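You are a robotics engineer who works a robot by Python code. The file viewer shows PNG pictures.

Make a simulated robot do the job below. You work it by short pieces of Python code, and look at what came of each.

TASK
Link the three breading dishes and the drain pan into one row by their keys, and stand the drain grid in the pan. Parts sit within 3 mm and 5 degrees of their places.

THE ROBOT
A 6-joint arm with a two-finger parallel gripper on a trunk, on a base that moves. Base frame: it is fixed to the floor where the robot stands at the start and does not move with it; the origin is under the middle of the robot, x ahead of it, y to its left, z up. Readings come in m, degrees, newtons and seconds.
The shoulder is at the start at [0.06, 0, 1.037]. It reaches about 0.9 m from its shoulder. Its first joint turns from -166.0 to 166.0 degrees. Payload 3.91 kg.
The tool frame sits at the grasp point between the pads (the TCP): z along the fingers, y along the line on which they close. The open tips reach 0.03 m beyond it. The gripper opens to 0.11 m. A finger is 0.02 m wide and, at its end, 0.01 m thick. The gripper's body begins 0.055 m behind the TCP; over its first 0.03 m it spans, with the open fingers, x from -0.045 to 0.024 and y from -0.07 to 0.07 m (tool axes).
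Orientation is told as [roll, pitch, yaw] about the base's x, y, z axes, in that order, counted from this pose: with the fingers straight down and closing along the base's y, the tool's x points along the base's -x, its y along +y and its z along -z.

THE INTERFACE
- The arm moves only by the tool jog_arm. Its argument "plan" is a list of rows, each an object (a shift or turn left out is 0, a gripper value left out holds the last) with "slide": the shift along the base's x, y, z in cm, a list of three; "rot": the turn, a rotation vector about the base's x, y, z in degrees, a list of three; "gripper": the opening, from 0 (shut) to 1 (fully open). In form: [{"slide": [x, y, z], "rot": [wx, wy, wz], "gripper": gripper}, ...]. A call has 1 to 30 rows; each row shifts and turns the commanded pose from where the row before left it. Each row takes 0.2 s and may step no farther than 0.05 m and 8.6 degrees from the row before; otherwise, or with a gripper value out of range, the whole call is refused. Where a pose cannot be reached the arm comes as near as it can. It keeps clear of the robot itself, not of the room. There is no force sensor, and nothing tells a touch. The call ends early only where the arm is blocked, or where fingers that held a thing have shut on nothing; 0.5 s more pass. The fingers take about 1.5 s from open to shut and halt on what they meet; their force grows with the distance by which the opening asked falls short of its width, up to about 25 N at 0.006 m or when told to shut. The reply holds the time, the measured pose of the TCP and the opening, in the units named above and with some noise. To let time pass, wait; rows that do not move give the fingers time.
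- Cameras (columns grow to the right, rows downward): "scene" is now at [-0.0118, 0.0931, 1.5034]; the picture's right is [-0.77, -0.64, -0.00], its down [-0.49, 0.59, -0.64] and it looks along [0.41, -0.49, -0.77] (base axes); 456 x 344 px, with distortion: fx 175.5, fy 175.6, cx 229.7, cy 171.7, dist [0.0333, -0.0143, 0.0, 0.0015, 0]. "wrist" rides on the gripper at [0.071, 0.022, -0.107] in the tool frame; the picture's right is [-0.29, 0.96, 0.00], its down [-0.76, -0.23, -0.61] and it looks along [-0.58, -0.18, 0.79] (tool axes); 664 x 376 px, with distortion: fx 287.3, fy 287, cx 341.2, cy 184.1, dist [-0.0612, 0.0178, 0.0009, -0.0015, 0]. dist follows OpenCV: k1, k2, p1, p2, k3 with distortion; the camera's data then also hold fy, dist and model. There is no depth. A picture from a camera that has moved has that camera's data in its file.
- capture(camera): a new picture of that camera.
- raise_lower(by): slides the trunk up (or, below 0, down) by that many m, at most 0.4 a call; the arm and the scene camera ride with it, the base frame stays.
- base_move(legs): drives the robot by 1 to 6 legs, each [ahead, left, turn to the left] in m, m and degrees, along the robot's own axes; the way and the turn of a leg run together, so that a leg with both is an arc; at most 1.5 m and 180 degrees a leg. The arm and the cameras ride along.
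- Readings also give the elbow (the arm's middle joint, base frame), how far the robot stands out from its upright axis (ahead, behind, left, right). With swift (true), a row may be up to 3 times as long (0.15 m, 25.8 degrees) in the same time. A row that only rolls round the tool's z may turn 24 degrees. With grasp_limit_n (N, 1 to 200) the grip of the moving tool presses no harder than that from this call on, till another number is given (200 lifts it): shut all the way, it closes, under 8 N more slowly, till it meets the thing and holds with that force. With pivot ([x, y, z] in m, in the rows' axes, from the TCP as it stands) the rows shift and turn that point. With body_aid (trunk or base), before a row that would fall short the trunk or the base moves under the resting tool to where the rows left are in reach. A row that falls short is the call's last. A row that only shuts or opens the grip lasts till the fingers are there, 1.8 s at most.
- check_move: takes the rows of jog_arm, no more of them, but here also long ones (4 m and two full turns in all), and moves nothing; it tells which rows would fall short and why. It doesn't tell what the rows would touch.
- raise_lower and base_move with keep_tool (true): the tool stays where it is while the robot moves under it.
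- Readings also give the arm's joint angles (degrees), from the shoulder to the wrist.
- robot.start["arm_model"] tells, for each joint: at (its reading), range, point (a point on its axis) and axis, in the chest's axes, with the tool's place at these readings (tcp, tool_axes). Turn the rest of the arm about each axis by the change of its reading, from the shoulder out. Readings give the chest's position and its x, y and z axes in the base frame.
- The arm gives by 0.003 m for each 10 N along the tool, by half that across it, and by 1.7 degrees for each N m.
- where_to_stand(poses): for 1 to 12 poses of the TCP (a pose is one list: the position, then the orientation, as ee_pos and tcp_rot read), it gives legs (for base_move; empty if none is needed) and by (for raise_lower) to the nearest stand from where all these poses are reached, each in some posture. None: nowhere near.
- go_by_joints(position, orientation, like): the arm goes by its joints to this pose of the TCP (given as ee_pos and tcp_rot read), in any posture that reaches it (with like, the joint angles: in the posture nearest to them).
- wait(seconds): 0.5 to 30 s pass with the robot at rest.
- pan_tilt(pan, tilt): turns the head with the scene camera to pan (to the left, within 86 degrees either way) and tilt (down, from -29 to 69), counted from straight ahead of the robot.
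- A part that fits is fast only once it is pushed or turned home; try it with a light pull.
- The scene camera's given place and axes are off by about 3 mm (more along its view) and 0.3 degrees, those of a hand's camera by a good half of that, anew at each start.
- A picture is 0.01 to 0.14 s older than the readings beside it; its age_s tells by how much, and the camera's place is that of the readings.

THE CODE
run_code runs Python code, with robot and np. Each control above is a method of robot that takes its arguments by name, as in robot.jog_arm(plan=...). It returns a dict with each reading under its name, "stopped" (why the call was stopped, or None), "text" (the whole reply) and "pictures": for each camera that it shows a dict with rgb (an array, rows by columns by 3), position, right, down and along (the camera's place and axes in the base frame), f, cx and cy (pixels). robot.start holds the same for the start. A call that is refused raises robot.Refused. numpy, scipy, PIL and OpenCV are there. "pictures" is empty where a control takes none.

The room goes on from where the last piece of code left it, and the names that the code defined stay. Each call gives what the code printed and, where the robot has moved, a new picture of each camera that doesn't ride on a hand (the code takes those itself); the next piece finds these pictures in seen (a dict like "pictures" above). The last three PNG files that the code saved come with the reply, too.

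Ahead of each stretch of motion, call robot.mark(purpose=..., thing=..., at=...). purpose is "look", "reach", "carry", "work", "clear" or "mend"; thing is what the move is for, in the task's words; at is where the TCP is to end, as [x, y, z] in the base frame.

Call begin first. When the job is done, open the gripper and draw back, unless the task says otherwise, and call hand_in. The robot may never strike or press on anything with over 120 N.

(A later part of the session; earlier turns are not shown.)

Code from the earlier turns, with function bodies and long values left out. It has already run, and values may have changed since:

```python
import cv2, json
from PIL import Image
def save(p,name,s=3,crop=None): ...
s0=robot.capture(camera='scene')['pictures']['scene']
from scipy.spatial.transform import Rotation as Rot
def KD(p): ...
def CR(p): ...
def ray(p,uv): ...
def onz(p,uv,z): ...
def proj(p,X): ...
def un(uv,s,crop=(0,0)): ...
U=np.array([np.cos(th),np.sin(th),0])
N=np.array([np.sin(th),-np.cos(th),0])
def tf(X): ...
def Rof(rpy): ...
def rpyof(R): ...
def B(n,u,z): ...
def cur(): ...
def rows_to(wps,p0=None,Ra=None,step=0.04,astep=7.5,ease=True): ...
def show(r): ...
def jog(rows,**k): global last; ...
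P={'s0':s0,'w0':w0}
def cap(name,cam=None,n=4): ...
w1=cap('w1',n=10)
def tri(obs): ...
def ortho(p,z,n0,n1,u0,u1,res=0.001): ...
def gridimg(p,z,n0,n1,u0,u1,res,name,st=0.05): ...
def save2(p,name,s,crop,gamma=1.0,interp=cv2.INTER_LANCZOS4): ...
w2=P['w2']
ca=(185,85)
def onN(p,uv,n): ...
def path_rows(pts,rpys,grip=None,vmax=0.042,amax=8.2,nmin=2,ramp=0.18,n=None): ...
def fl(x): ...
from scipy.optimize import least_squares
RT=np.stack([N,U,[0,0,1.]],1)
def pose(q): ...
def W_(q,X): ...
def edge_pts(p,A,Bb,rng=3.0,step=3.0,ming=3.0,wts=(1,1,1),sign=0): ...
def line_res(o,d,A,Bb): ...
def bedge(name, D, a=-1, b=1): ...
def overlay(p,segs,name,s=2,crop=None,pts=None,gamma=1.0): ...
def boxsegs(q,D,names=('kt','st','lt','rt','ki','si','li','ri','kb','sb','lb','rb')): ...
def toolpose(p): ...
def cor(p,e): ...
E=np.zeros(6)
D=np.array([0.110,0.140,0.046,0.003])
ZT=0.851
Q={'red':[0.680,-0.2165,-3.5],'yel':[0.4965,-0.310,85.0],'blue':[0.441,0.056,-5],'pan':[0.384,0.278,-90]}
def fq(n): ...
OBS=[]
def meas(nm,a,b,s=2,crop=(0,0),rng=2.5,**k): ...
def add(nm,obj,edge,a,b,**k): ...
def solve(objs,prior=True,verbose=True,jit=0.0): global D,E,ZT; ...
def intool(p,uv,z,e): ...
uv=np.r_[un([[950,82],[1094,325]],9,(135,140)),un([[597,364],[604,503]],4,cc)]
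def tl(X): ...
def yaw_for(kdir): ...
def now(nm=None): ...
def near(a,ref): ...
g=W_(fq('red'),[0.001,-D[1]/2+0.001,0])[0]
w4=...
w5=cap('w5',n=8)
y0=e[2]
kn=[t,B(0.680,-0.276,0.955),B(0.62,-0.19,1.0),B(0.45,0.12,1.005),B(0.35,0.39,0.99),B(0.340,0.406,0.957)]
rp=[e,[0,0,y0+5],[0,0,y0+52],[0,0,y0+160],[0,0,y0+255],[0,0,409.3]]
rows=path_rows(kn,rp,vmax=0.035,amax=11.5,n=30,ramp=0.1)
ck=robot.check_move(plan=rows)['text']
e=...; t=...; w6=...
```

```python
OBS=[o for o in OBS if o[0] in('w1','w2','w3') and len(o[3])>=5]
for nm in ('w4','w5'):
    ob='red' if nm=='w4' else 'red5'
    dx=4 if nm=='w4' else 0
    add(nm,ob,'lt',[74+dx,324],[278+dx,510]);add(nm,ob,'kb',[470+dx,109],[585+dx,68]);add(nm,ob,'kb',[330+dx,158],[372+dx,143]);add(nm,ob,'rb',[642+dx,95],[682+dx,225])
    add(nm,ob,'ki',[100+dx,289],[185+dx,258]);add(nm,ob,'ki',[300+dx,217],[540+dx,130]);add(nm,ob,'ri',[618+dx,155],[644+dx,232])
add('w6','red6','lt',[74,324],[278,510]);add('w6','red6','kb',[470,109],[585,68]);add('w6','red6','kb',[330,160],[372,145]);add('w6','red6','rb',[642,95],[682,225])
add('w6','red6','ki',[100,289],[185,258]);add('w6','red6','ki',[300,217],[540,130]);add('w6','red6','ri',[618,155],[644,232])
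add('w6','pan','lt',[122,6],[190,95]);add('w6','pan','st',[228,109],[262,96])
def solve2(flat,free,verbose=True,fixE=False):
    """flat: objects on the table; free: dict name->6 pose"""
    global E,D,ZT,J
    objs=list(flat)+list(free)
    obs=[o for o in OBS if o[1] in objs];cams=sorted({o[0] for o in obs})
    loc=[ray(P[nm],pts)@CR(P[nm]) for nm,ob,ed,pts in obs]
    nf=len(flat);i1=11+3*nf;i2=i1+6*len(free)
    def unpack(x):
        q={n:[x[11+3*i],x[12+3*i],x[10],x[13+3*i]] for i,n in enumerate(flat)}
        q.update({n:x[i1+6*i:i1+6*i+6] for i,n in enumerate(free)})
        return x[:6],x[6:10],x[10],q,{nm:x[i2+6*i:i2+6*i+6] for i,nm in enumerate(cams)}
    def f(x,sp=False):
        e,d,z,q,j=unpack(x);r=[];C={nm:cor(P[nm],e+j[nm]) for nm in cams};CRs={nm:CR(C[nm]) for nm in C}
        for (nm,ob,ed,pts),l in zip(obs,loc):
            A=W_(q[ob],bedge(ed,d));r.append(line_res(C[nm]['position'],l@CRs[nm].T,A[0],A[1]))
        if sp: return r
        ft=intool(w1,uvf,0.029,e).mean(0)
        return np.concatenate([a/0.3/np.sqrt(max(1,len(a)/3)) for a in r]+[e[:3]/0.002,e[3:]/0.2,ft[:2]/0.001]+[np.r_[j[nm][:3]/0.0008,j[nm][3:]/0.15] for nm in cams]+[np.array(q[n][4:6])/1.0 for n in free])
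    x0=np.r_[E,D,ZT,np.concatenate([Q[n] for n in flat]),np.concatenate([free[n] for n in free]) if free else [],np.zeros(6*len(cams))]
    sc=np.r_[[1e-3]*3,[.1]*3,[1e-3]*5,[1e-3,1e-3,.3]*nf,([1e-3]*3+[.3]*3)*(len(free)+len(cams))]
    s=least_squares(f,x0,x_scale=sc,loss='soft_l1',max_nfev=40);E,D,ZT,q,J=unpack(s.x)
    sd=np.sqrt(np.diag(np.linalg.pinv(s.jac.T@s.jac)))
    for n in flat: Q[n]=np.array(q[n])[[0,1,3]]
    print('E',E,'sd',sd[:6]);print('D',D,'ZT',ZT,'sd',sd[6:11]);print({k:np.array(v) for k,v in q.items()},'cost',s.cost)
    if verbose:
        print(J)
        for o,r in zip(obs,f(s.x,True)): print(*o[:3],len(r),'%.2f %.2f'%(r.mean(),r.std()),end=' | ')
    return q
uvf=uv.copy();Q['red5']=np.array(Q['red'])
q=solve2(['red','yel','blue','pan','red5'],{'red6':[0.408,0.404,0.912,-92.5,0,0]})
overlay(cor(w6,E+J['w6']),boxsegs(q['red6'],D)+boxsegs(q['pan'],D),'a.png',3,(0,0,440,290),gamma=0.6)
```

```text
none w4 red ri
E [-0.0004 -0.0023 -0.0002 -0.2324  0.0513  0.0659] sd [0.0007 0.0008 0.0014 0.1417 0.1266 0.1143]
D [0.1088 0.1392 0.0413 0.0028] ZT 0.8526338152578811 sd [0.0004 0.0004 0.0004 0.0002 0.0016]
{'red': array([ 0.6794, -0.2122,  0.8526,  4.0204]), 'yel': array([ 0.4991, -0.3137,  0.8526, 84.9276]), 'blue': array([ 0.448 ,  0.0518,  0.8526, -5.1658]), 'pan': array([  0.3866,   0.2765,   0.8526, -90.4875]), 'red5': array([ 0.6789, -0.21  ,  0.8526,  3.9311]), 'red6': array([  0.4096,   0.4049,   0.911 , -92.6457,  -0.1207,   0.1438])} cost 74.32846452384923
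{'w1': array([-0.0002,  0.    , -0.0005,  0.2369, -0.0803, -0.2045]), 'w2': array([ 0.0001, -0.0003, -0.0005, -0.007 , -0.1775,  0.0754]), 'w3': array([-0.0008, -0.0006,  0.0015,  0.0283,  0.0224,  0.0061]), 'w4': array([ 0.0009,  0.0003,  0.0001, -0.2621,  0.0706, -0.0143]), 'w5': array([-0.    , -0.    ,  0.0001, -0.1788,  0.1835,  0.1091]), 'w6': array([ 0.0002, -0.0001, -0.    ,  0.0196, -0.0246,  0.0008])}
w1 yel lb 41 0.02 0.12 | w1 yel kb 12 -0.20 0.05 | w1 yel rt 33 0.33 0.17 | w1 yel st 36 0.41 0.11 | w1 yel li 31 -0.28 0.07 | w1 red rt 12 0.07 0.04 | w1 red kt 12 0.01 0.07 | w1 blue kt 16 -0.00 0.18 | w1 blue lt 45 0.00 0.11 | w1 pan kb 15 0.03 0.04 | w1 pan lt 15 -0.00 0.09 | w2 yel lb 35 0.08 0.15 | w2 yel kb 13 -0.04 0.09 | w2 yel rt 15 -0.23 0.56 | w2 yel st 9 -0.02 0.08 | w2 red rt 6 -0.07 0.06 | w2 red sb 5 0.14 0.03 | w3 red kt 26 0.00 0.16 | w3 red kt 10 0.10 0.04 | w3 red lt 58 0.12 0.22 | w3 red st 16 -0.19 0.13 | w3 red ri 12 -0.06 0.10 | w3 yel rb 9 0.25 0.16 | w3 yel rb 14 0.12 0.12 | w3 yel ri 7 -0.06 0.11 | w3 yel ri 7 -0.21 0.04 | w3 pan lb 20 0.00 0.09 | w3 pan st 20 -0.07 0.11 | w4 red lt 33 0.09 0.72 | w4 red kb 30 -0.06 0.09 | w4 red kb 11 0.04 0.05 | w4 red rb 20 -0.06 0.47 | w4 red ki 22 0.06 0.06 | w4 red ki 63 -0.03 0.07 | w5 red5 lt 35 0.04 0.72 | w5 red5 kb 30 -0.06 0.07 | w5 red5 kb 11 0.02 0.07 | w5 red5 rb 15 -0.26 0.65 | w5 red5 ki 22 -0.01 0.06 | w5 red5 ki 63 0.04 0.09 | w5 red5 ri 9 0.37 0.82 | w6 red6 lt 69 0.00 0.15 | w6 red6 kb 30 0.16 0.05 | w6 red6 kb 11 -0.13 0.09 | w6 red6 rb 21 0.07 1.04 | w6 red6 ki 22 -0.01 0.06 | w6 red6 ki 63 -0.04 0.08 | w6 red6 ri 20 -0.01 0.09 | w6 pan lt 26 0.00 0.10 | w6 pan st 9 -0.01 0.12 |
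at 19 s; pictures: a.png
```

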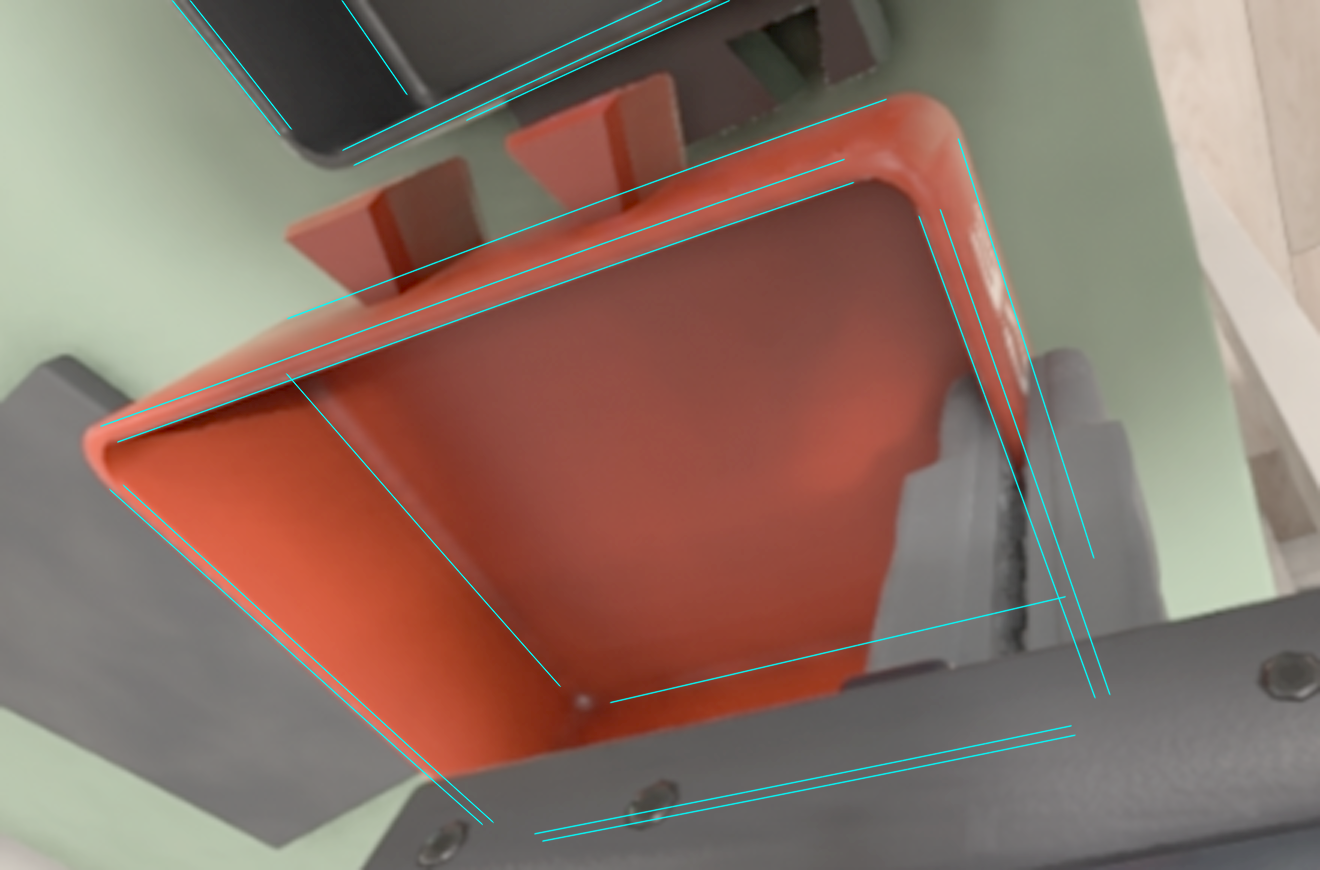

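```python
def loc_on(c,q,uv,z):
    t,R=pose(q);o=R.T@(c['position']-t);d=ray(c,uv)@R
    return (o+d*((z-o[2])/d[:,2])[:,None])*1000
def loc_onx(c,q,uv,x,ax=0):
    t,R=pose(q);o=R.T@(c['position']-t);d=ray(c,uv)@R
    return (o+d*((x-o[ax])/d[:,ax])[:,None])*1000
def rect(c,q,z,x0,x1,y0,y1,name=None,res=0.0001,gamma=0.6,polys=()):
    xs=np.arange(x1,x0,-res);ys=np.arange(y1,y0,-res);yy,xx=np.meshgrid(ys,xs)
    X=W_(q,np.c_[xx.ravel(),yy.ravel(),np.full(xx.size,z)])
    Xc=(X-c['position'])@CR(c);x=Xc[:,0]/Xc[:,2];y=Xc[:,1]/Xc[:,2];k1,k2,p1,p2,k3=c['dist'];r2=x*x+y*y;f=1+k1*r2+k2*r2*r2
    u=c['f']*(x*f+2*p1*x*y+p2*(r2+2*x*x))+c['cx'];v=c['fy']*(y*f+p1*(r2+2*y*y)+2*p2*x*y)+c['cy']
    im=cv2.remap(c['rgb'].astype(np.float32),u.reshape(xx.shape).astype(np.float32),v.reshape(xx.shape).astype(np.float32),cv2.INTER_CUBIC)
    im=(255*np.clip(im/255,0,1)**gamma).astype(np.uint8)
    for a in np.arange(np.ceil(x0/0.005)*0.005,x1,0.005):
        r=int(round((x1-a)/res));cv2.putText(im,'%d'%round(a*1000),(0,r+4),0,0.45,(255,255,0),1)
        for b in np.arange(np.ceil(y0/0.005)*0.005,y1,0.005):
            cv2.drawMarker(im,(int(round((y1-b)/res)),r),(255,0,255),0,5,1)
    for b in np.arange(np.ceil(y0/0.005)*0.005,y1,0.005): cv2.putText(im,'%d'%round(b*1000),(int(round((y1-b)/res))-10,12),0,0.4,(255,255,0),1)
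    for pl in polys:
        pl=np.array(pl);cv2.polylines(im,[np.round(np.c_[(y1-pl[:,1])/res,(x1-pl[:,0])/res]).astype(np.int32)],False,(0,255,255),1,cv2.LINE_AA)
    if name: Image.fromarray(im).save(name)
    return im
c6=cor(w6,E+J['w6'])
print('key root top',loc_onx(c6,q['red6'],un([[315,510],[370,487],[675,378],[738,352]],5,(60,0)),D[0]/2))
print('block top/bottom',loc_on(c6,q['pan'],un([[1165,112]],5,(60,0)),0.026),loc_on(c6,q['pan'],un([[1186,62]],5,(60,0)),0.0))
c1=cor(w1,E+J['w1'])
print('red slot bottom',loc_on(c1,q['red'],un([[350,226],[512,205],[580,195],[752,175]],9,(135,140)),0))
print('red slot top',loc_on(c1,q['red'],un([[293,348],[465,325],[535,315]],9,(135,140)),0.026))
a=rect(c6,q['red6'],0.026,0.045,0.08,-0.06,0.06);b=rect(c6,q['red6'],0.002,0.045,0.08,-0.06,0.06);c=rect(c6,q['pan'],0.026,-0.08,-0.045,-0.06,0.06)
Image.fromarray(np.vstack([a,b,c])).save('a.png')
```

```text
key root top [[ 54.384   24.9751  21.8561]
 [ 54.384   19.5539  20.321 ]
 [ 54.384  -15.4647  22.3861]
 [ 54.384  -21.1662  20.5632]]
block top/bottom [[-74.4873 -35.9238  26.    ]] [[-72.1292 -36.3389   0.    ]]
red slot bottom [[-77.2919 -34.56     0.    ]
 [-77.0207  -5.8049   0.    ]
 [-77.162    6.2541   0.    ]
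 [-76.4473  35.8684   0.    ]]
red slot top [[-75.0192 -35.891   26.    ]
 [-75.0634  -6.2203  26.    ]
 [-75.2203   5.7686  26.    ]]
at 19 s; pictures: a.png
```

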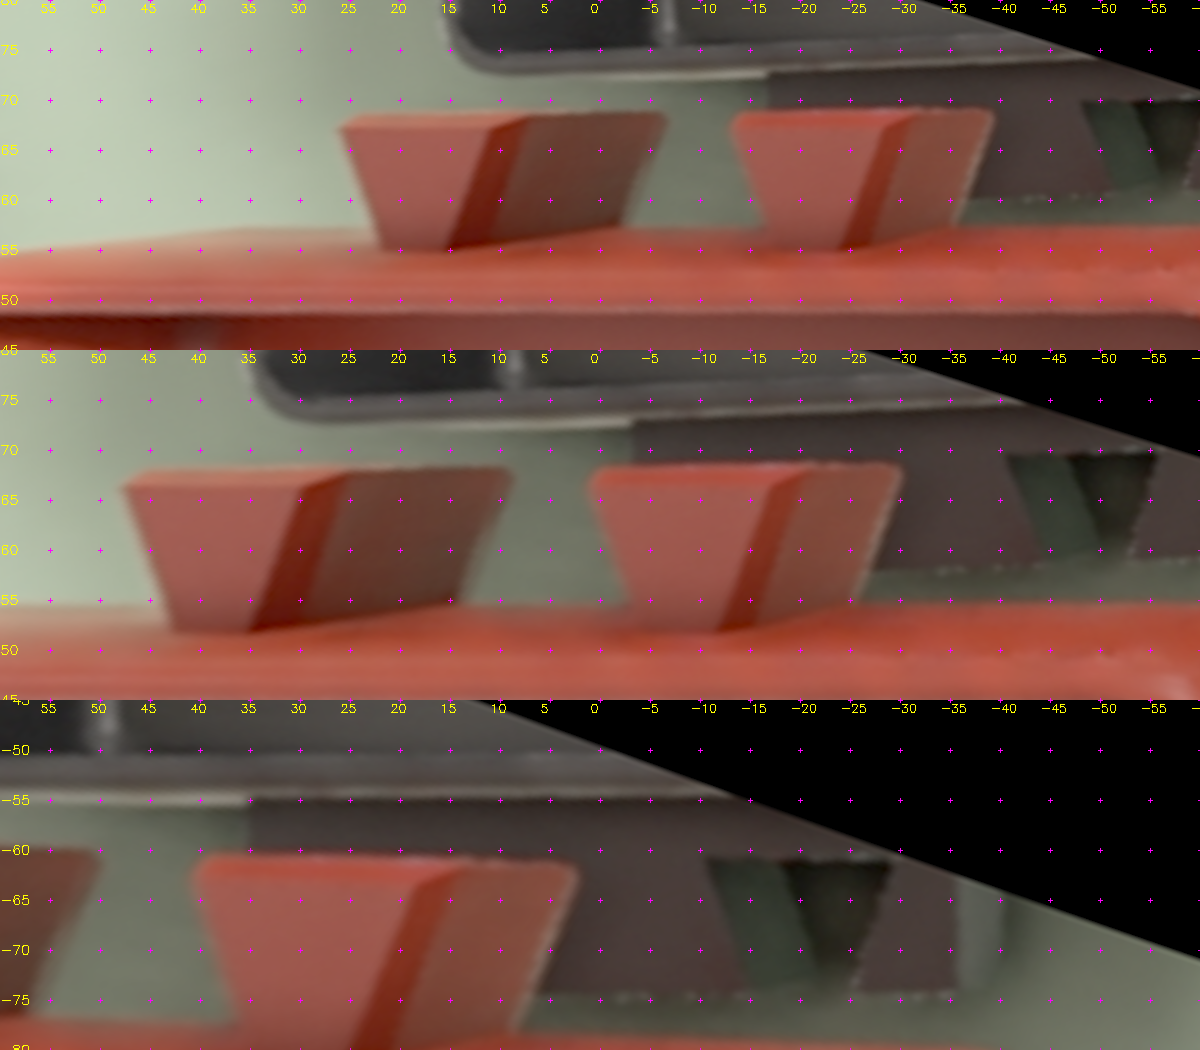

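```python
def eline(nm,c,q,z,a,b,s,crop,ax,at,rng=1.5,**k):
    pts=meas(nm,a,b,s=s,crop=crop,rng=rng,ming=1.0,**k)
    if len(pts)<2: return None
    L=loc_on(c,q,pts,z);o=1-ax
    pf=np.polyfit(L[:,o],L[:,ax],1);return np.round([L[:,o].mean(),L[:,ax].mean(),np.degrees(np.arctan(pf[0])),len(pts)],2)
c5=cor(w5,E+J['w5']);cr=(85,10)
for n,a,b,ax,z in [('far top L',[100,590],[230,690],1,.0245),('far top R',[308,505],[368,680],1,.0245),('far ch R',[362,455],[428,645],1,.0215),('far bot R',[550,372],[618,535],1,-.0035),
                  ('near top L',[685,345],[800,465],1,.0245),('near top R',[932,255],[972,460],1,.0245),('near ch R',[972,205],[1015,440],1,.0215),('near bot R',[1108,150],[1146,340],1,-.0035),
                  ('far tip',[110,515],[480,358],0,.0215),('near tip',[710,265],[1000,145],0,.0215),('far toptip',[100,555],[280,487],0,.0245)]:
    print(n,eline('w5',c5,q['red5'],z,a,b,8,cr,ax,0))
cr=(60,0)
for n,a,b,ax in [('sock L',[922,82],[985,165],1),('sock R',[1064,25],[1078,130],1),('sock back',[975,45],[1050,14],0),('face1',[860,235],[985,187],0),('face2',[1092,137],[1155,113],0),('end R',[1125,12],[1158,98],1),('end L',[550,175],[567,205],1),('wall',[560,163],[880,10],0),('wallb',[420,228],[535,182],0)]:
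    print(n,eline('w6',c6,q['pan'],0.0245,a,b,5,cr,ax,0))
save2(w6,'a.png',16,(225,0,305,55),0.5)
```

```text
far top L [61.95 26.77 19.9  10.  ]
far top R [ 61.04  15.27 -21.11  11.  ]
far ch R [ 61.28  13.17 -16.57  11.  ]
far bot R [61.55 15.67 -7.09  6.  ]
near top L [ 62.55 -13.11  19.72  10.  ]
near top R [ 61.04 -24.83 -20.67  13.  ]
near ch R [ 62.04 -26.69 -18.07  13.  ]
near bot R [ 61.08 -25.34 -19.43  12.  ]
far tip [13.4  68.72  1.08 17.  ]
near tip [-22.76  69.02  -0.87  19.  ]
far toptip [20.15 67.3   0.56 12.  ]
sock L [-67.54 -12.19  19.22  10.  ]
sock R [-67.48 -26.86 -19.95   9.  ]
sock back [-23.06 -60.98   0.91   8.  ]
face1 [ -3.62 -74.37  -0.55  11.  ]
face2 [-30.57 -74.29  -2.55   6.  ]
end R [-68.45 -35.48  -0.03   9.  ]
end L [-57.6   36.14   2.05   3.  ]
wall [ 11.77 -54.61  -0.2   34.  ]
wallb [ 45.13 -55.4    0.5   11.  ]
at 19 s; pictures: a.png
```

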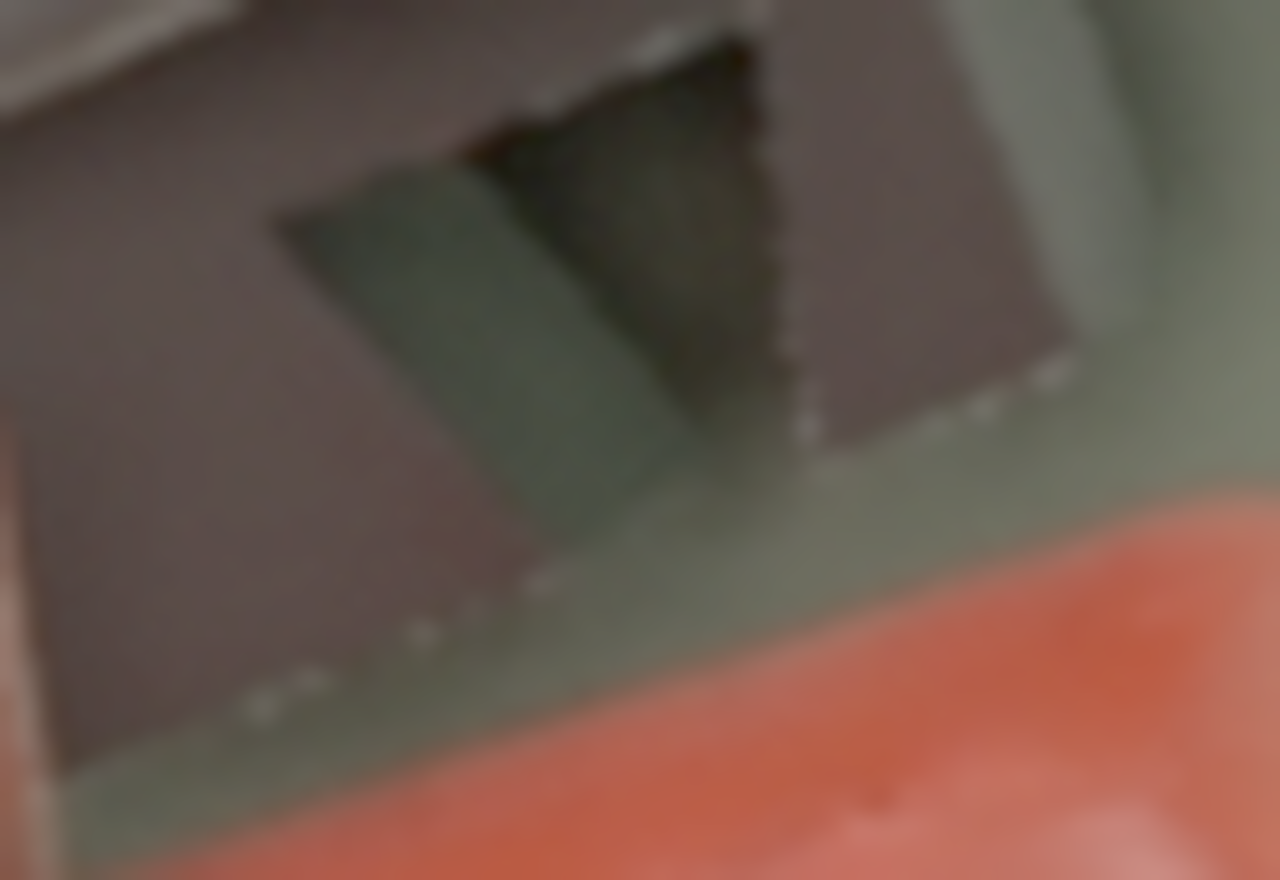

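```python
def tool_target(c,qc,qt):
    t,R=toolpose(c);t=t-R@E[:3]
    a,Ra=pose(qc);b,Rb=pose(qt);dR=Rb@Ra.T
    return t,R,b+dR@(t-a),dR@R
def nextq(qp,pitch,dy,dz):
    c=tf(W_(qp,[-pitch,dy,0]))[0];return [c[0],c[1],qp[2]+dz,qp[3],0,0]
qt=nextq(q['pan'],0.1298,0.0003,0.033)
t,R,t2,R2=tool_target(c6,q['red6'],qt);print(tf([t,t2]),rpyof(R),rpyof(R2))
rows=path_rows([t,t2],[rpyof(R),rpyof(R2)],vmax=0.012,amax=2)
robot.mark(purpose='carry',thing='red breading dish',at=fl(t2-[0,0,0.033]))
jog(rows)
w7=cap('w7',n=10);t,e=now('w7');print(tf([t]),e)
save2(w7,'a.png',2,(0,0,664,376),0.8)
save2(w7,'b.png',6,(70,0,290,130),0.5)
```

```text
[[0.3408 0.4073 0.9555]
 [0.3191 0.4063 0.93  ]] [ 0.5735 -0.2258 49.2319] [ 0.4529 -0.0817 51.3903]
{'t': 21.1, 'stopped': None, 'ee_pos': [0.5013, 0.1211, 0.9327], 'tcp_rot': [-0.2, 0.4, 51.5], 'width': 0.0028, 'joint angles': [-63.2, 34.1, 0.0, 91.0, -0.4, 55.1, -27.0]}
[[0.3183 0.4056 0.9317]] [-0.2592  0.372  51.3944]
at 21 s; pictures: scene, a.png, b.png
```

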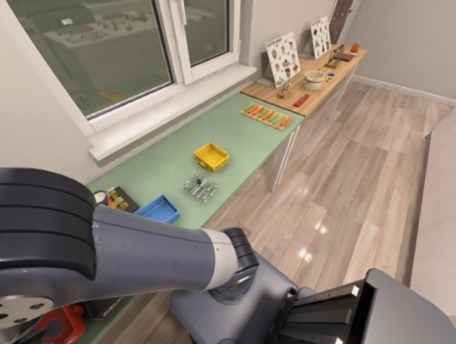

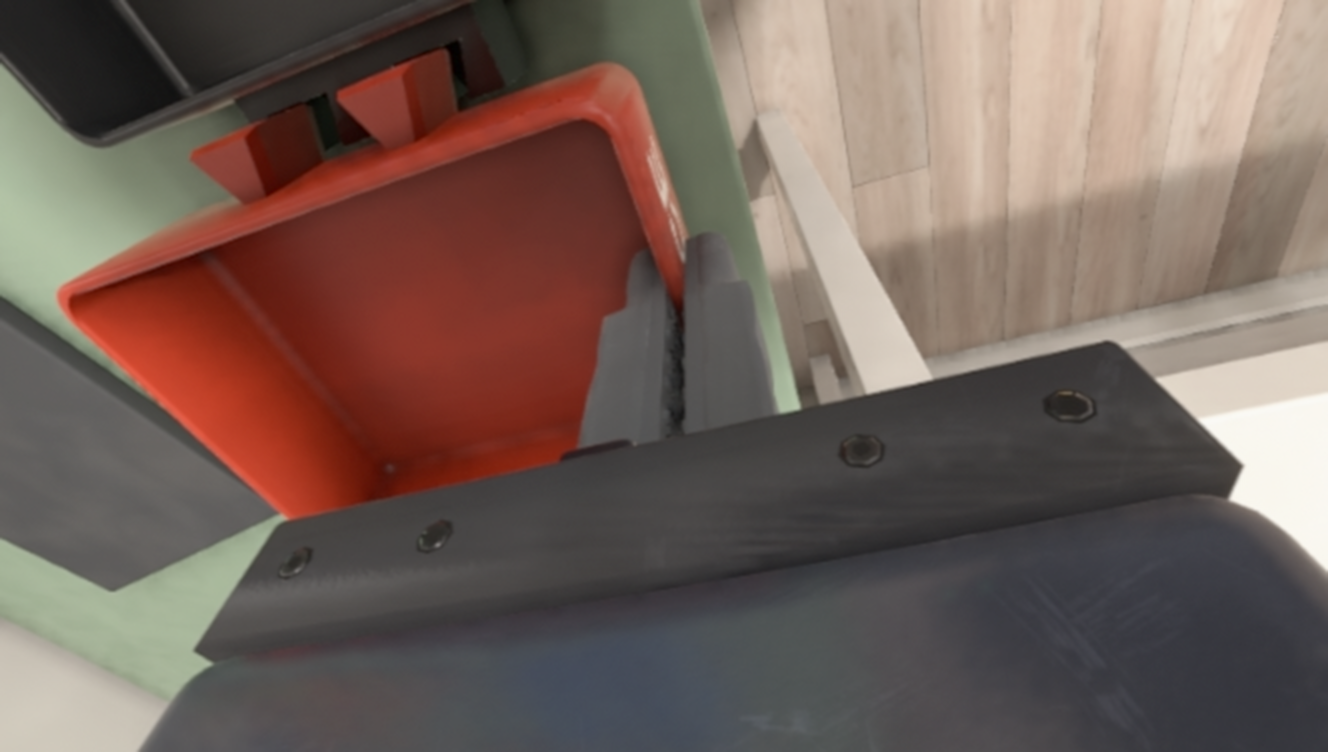

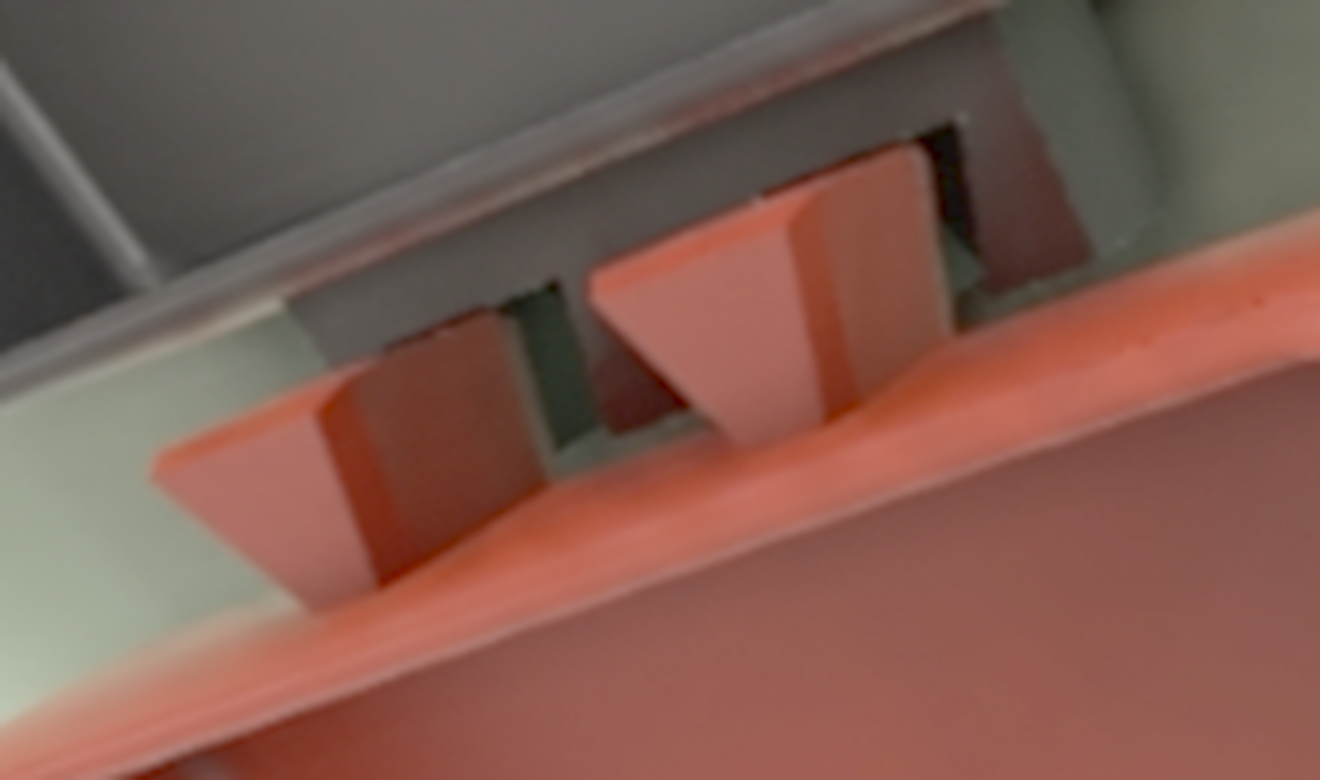

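```python
def fit_local(c,items,q0,sig=(0.005,0.005,0.002,3,0.2,0.2),verbose=True):
    ds=[ray(c,pts) for seg,pts in items];q0=np.array(list(q0)+[0,0])[:6].astype(float)
    def f(x,sp=False):
        r=[line_res(c['position'],d,*W_(x,np.array(seg)/1000)) for (seg,pts),d in zip(items,ds)]
        if sp: return r
        return np.concatenate([a/0.3/np.sqrt(max(1,len(a)/3)) for a in r]+[(x-q0)/np.array(sig)])
    s=least_squares(f,q0,x_scale=[1e-3]*3+[.3]*3,loss='soft_l1')
    if verbose: print(s.x,'sd',np.sqrt(np.diag(np.linalg.inv(s.jac.T@s.jac))),[('%.2f/%.2f'%(r.mean(),r.std())) for r in f(s.x,True)])
    return s.x
def moveq(qc,ca,cb):
    t,R=pose(qc);dR=CR(cb)@CR(ca).T;t2=cb['position']+dR@(t-ca['position']);e=Rot.from_matrix(RT.T@dR@R).as_euler('xyz',degrees=True)
    return np.r_[tf([t2])[0],e[2],e[0],e[1]]
def inloc(qa,X): t,R=pose(qa);return (np.array(X)-t)@R*1000
c7=cor(w7,E);qr7=moveq(q['red6'],c6,c7);print(qr7)
def M(nm,a,b,s,cr,**k): return meas(nm,a,b,s=s,crop=cr,rng=k.pop('rng',1.5),ming=1.0,**k)
cr=(70,0);h=24.5;tn=np.tan(np.radians(20))
def vline(y,z=h): return [[-60,y,z],[-70,y,z]]
def hline(x,z=h): return [[x,-30,z],[x,30,z]]
items=[([[-67.5,-27.3,h],[-57.5,-27.3-10*tn,h]],M('w7',[960,135],[978,250],6,cr)),([[-67.5,12.7,h],[-57.5,12.7-10*tn,h]],M('w7',[562,295],[602,415],6,cr)),
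 (vline(-35.8),M('w7',[1020,95],[1088,245],6,cr)),(vline(35.8),M('w7',[290,308],[322,360],6,cr)),(hline(-61),M('w7',[505,300],[550,282],6,cr)),(hline(-61),M('w7',[912,137],[952,123],6,cr)),
 (hline(-54.6),M('w7',[310,288],[960,22],6,cr)),(vline(69.25,41.3),M('w7',[6,68],[68,130],2,(0,0),rng=2.5)),(hline(-74.35),M('w7',[995,293],[1080,262],6,cr)),(hline(-74.35),M('w7',[620,432],[680,410],6,cr))]
print([len(i[1]) for i in items]);items=[i for i in items if len(i[1])]
qp7=fit_local(c7,items,q['pan'])
keyb=np.array([[0.0623,0.02,-0.0035],[0.0623,-0.02,-0.0035]])
print(inloc(qp7,W_(qr7,keyb)))
for n,a,b,ax,z in [('far top L',[170,490],[270,578],1,.0245),('far top R',[325,430],[374,570],1,.0245),('near top L',[605,315],[715,420],1,.0245),('near top R',[792,250],[822,405],1,.0245),('near bot R',[926,170],[955,320],1,-.0035),('far bot R',[515,335],[555,465],1,-.0035),('far tip',[190,438],[370,360],0,.0205),('near tip',[620,260],[890,152],0,.0205)]:
    print(n,eline('w7',c7,qr7,z,a,b,6,cr,ax,0))
rect(c7,qp7,0.0245,-0.085,-0.045,-0.06,0.06,'a.png',gamma=0.5)
```

```text
[  0.3877   0.4059   0.8884 -90.5046   0.7026  -0.2069]
[8, 10, 12, 5, 4, 2, 58, 21, 7, 5]
[  0.3867   0.2762   0.8539 -90.257   -0.1121   0.0112] sd [0.0003 0.0001 0.0004 0.1523 0.2258 0.1934] ['0.12/0.18', '0.05/0.13', '0.20/0.22', '-0.08/0.09', '0.02/0.10', '0.27/0.04', '0.21/0.05', '0.01/0.12', '-0.20/0.06', '-0.16/0.12']
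[[-67.3093  20.1257  31.4731]
 [-67.4802 -19.8699  30.9043]]
far top L [61.98 25.75 19.86 11.  ]
far top R [ 61.06  14.53 -20.27  12.  ]
near top L [ 61.82 -13.83  19.93  12.  ]
near top R [ 60.96 -25.3  -20.17  13.  ]
near bot R [ 60.91 -25.86 -19.89  12.  ]
far bot R [ 61.35  14.06 -20.17  10.  ]
far tip [17.94 68.78 -2.14 14.  ]
near tip [-24.46  68.97  -0.61  24.  ]
at 21 s; pictures: a.png
```

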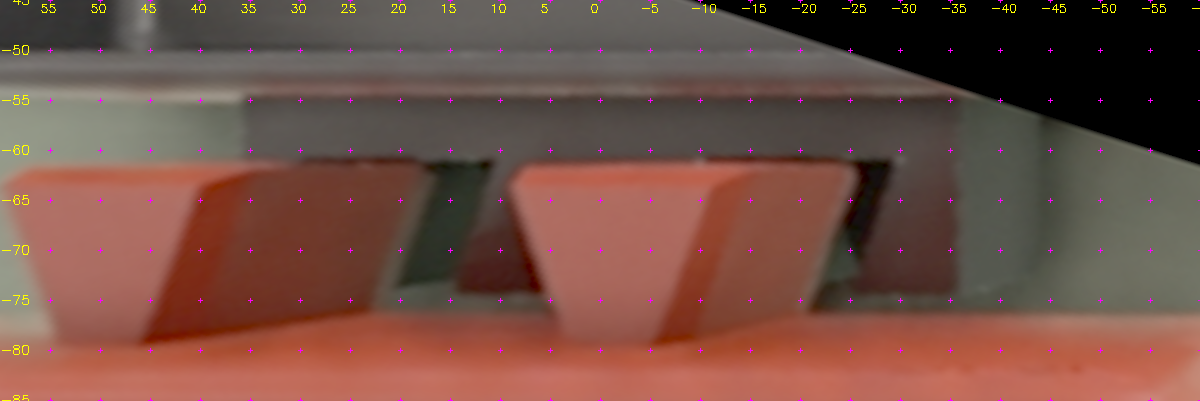

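```python
t,e=now('w7')
robot.mark(purpose='carry',thing='red breading dish',at=fl(t-[0,0,0.035]))
jog([{'slide':[0,0,-z]} for z in (0.35,0.35,0.3,0.3,0.3)])
w8=cap('w8',n=10);t,e=now('w8');print(tf([t]),e)
save2(w8,'a.png',2,(0,0,664,376),0.8)
save2(w8,'b.png',6,(70,0,290,130),0.5)
```

```text
{'t': 22.5, 'stopped': None, 'ee_pos': [0.5007, 0.1215, 0.9146], 'tcp_rot': [-0.2, 0.4, 51.5], 'width': 0.0028, 'joint angles': [-63.2, 36.0, 0.0, 91.8, -0.5, 52.4, -27.0]}
[[0.3202 0.4053 0.9144]] [-0.3135  0.3615 51.4087]
at 22 s; pictures: scene, a.png, b.png
```

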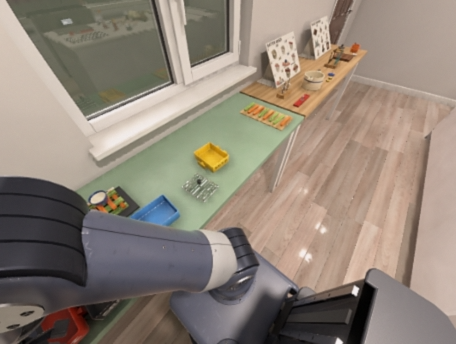

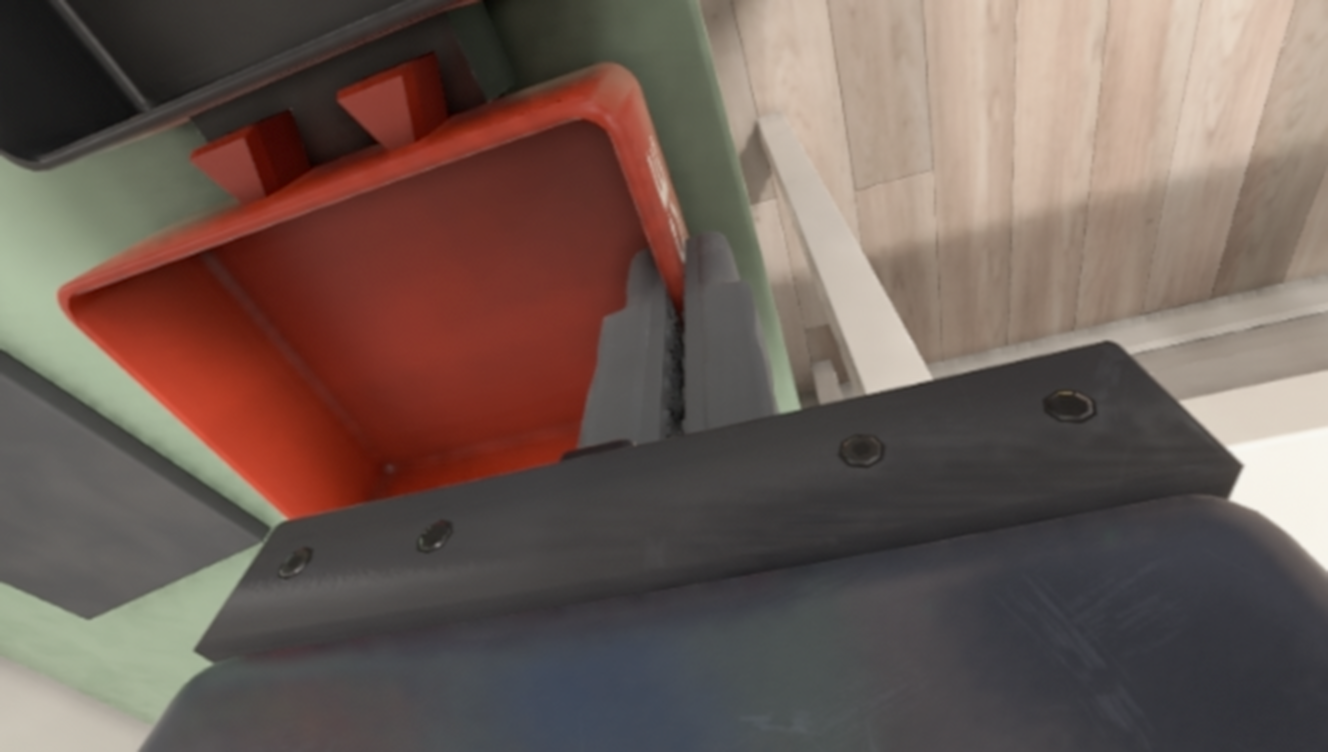

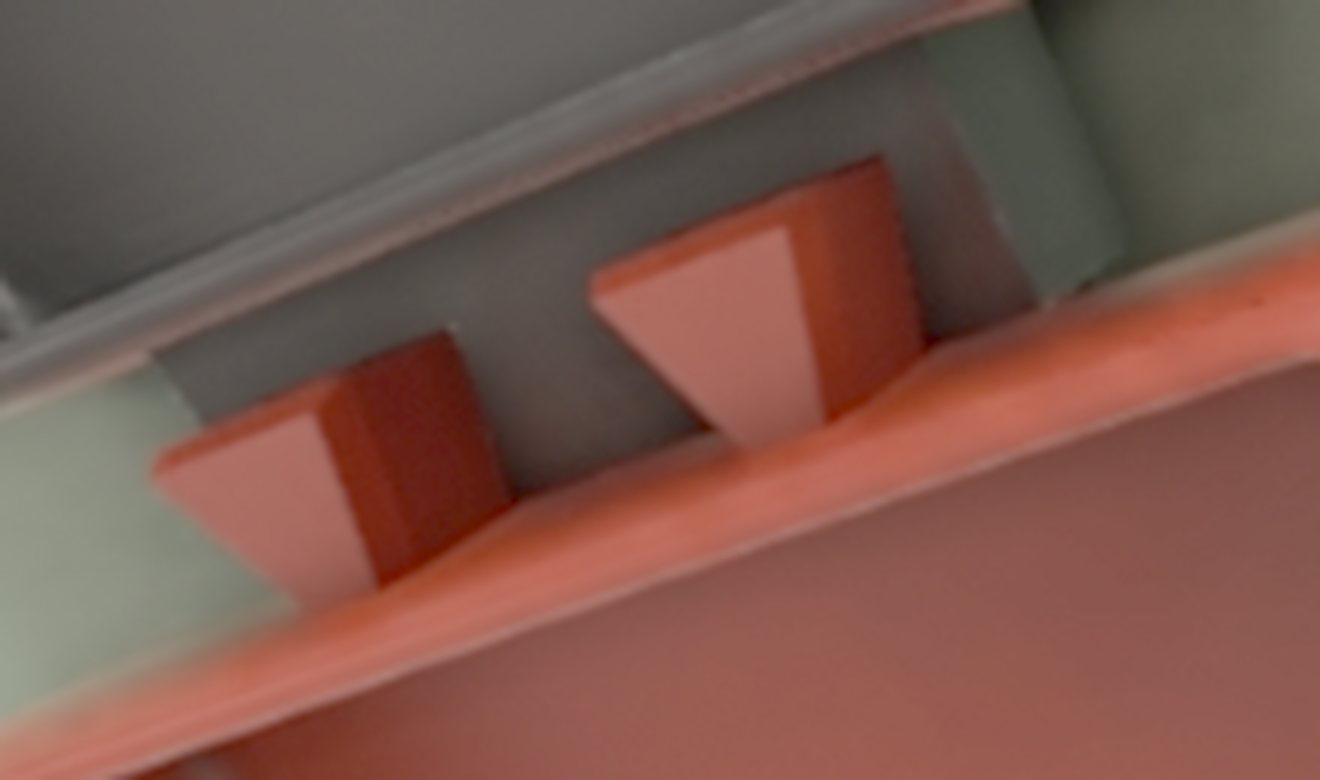

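```python
rv=U*0.4/5
jog([{'slide':fl(np.array([0,0,-z])+N*0.005),'rot':fl(rv)} for z in (0.45,0.5,0.45,0.3,0.2)])
w9=cap('w9',n=10);t,e=now('w9');print(tf([t]),e)
save2(w9,'a.png',2,(0,0,664,376),0.8)
save2(w9,'b.png',6,(50,0,270,130),0.5)
```

```text
{'t': 23.7, 'stopped': None, 'ee_pos': [0.5014, 0.12, 0.8969], 'tcp_rot': [-0.1, 0.1, 51.4], 'width': 0.0028, 'joint angles': [-62.9, 37.8, 0.0, 92.4, 0.0, 49.8, -27.6]}
[[0.3208 0.4048 0.8968]] [-0.0193  0.1481 51.4362]
at 24 s; pictures: scene, a.png, b.png
```

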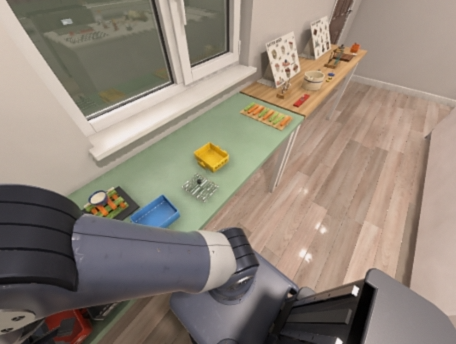

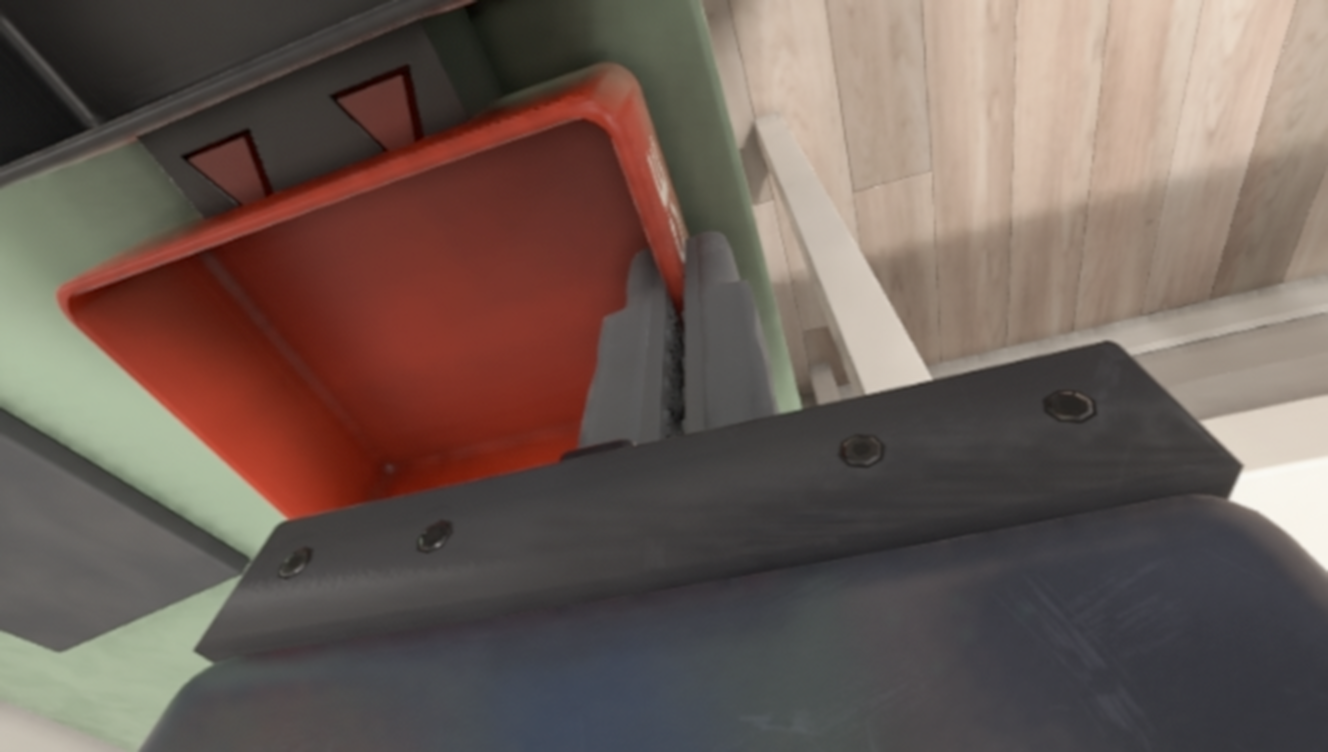

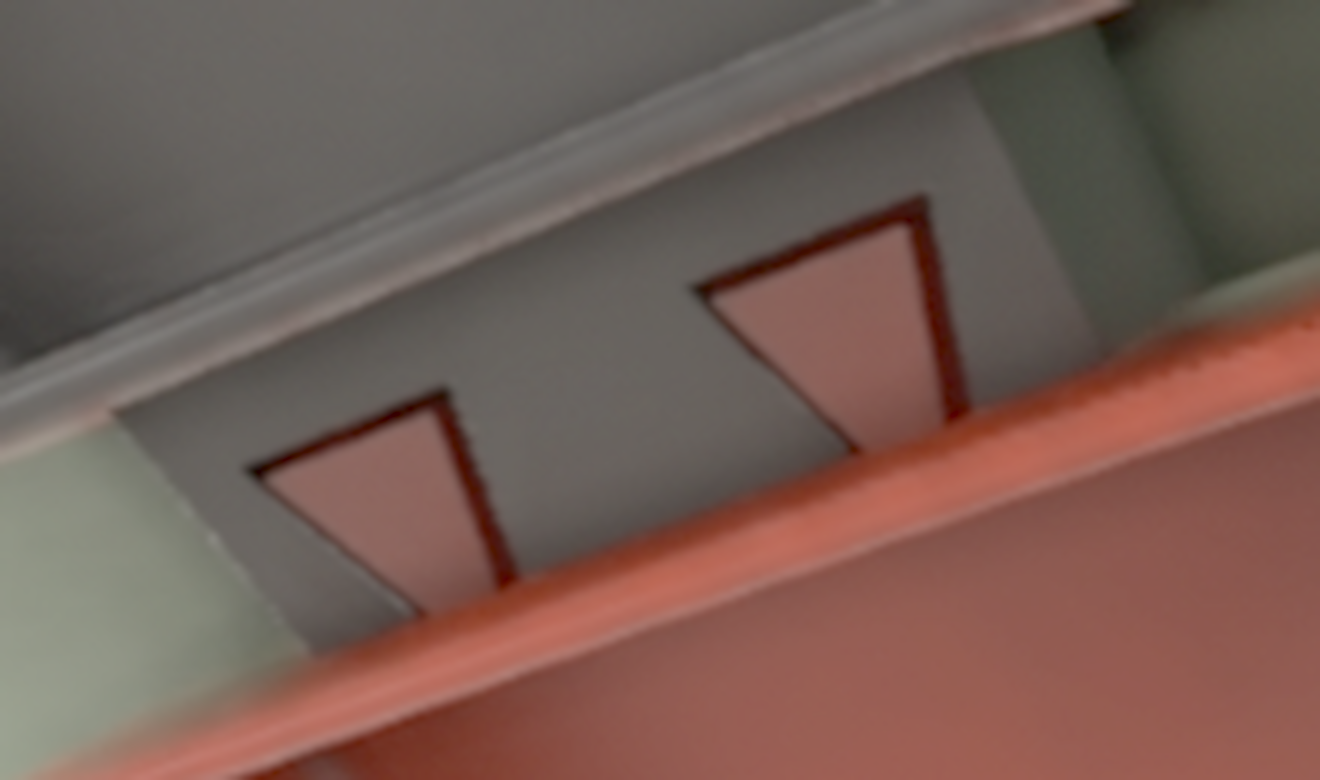

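```python
t,e=now('w9')
robot.mark(purpose='work',thing='red breading dish',at=fl(t+U*0.003-[0,0,0.001]))
jog([{'slide':[0,0,-0.12]},{'slide':[0,0,-0.1]},{},{'slide':fl(U*0.1+[0,0,0.13])},{'slide':fl(U*0.2)}])
w10=cap('w10',n=10);t,e=now('w10');print(tf([t]),e)
save2(w10,'a.png',2,(0,0,664,376),0.8)
save2(w10,'b.png',6,(50,0,270,130),0.5)
```

```text
{'t': 25.0, 'stopped': None, 'ee_pos': [0.5023, 0.1206, 0.8971], 'tcp_rot': [0.1, 0.2, 51.1], 'width': 0.0028, 'joint angles': [-63.1, 38.1, 0.0, 92.0, -0.1, 50.1, -27.1]}
[[0.3198 0.4064 0.8959]] [ 0.0603  0.1946 51.1449]
at 25 s; pictures: scene, a.png, b.png
```

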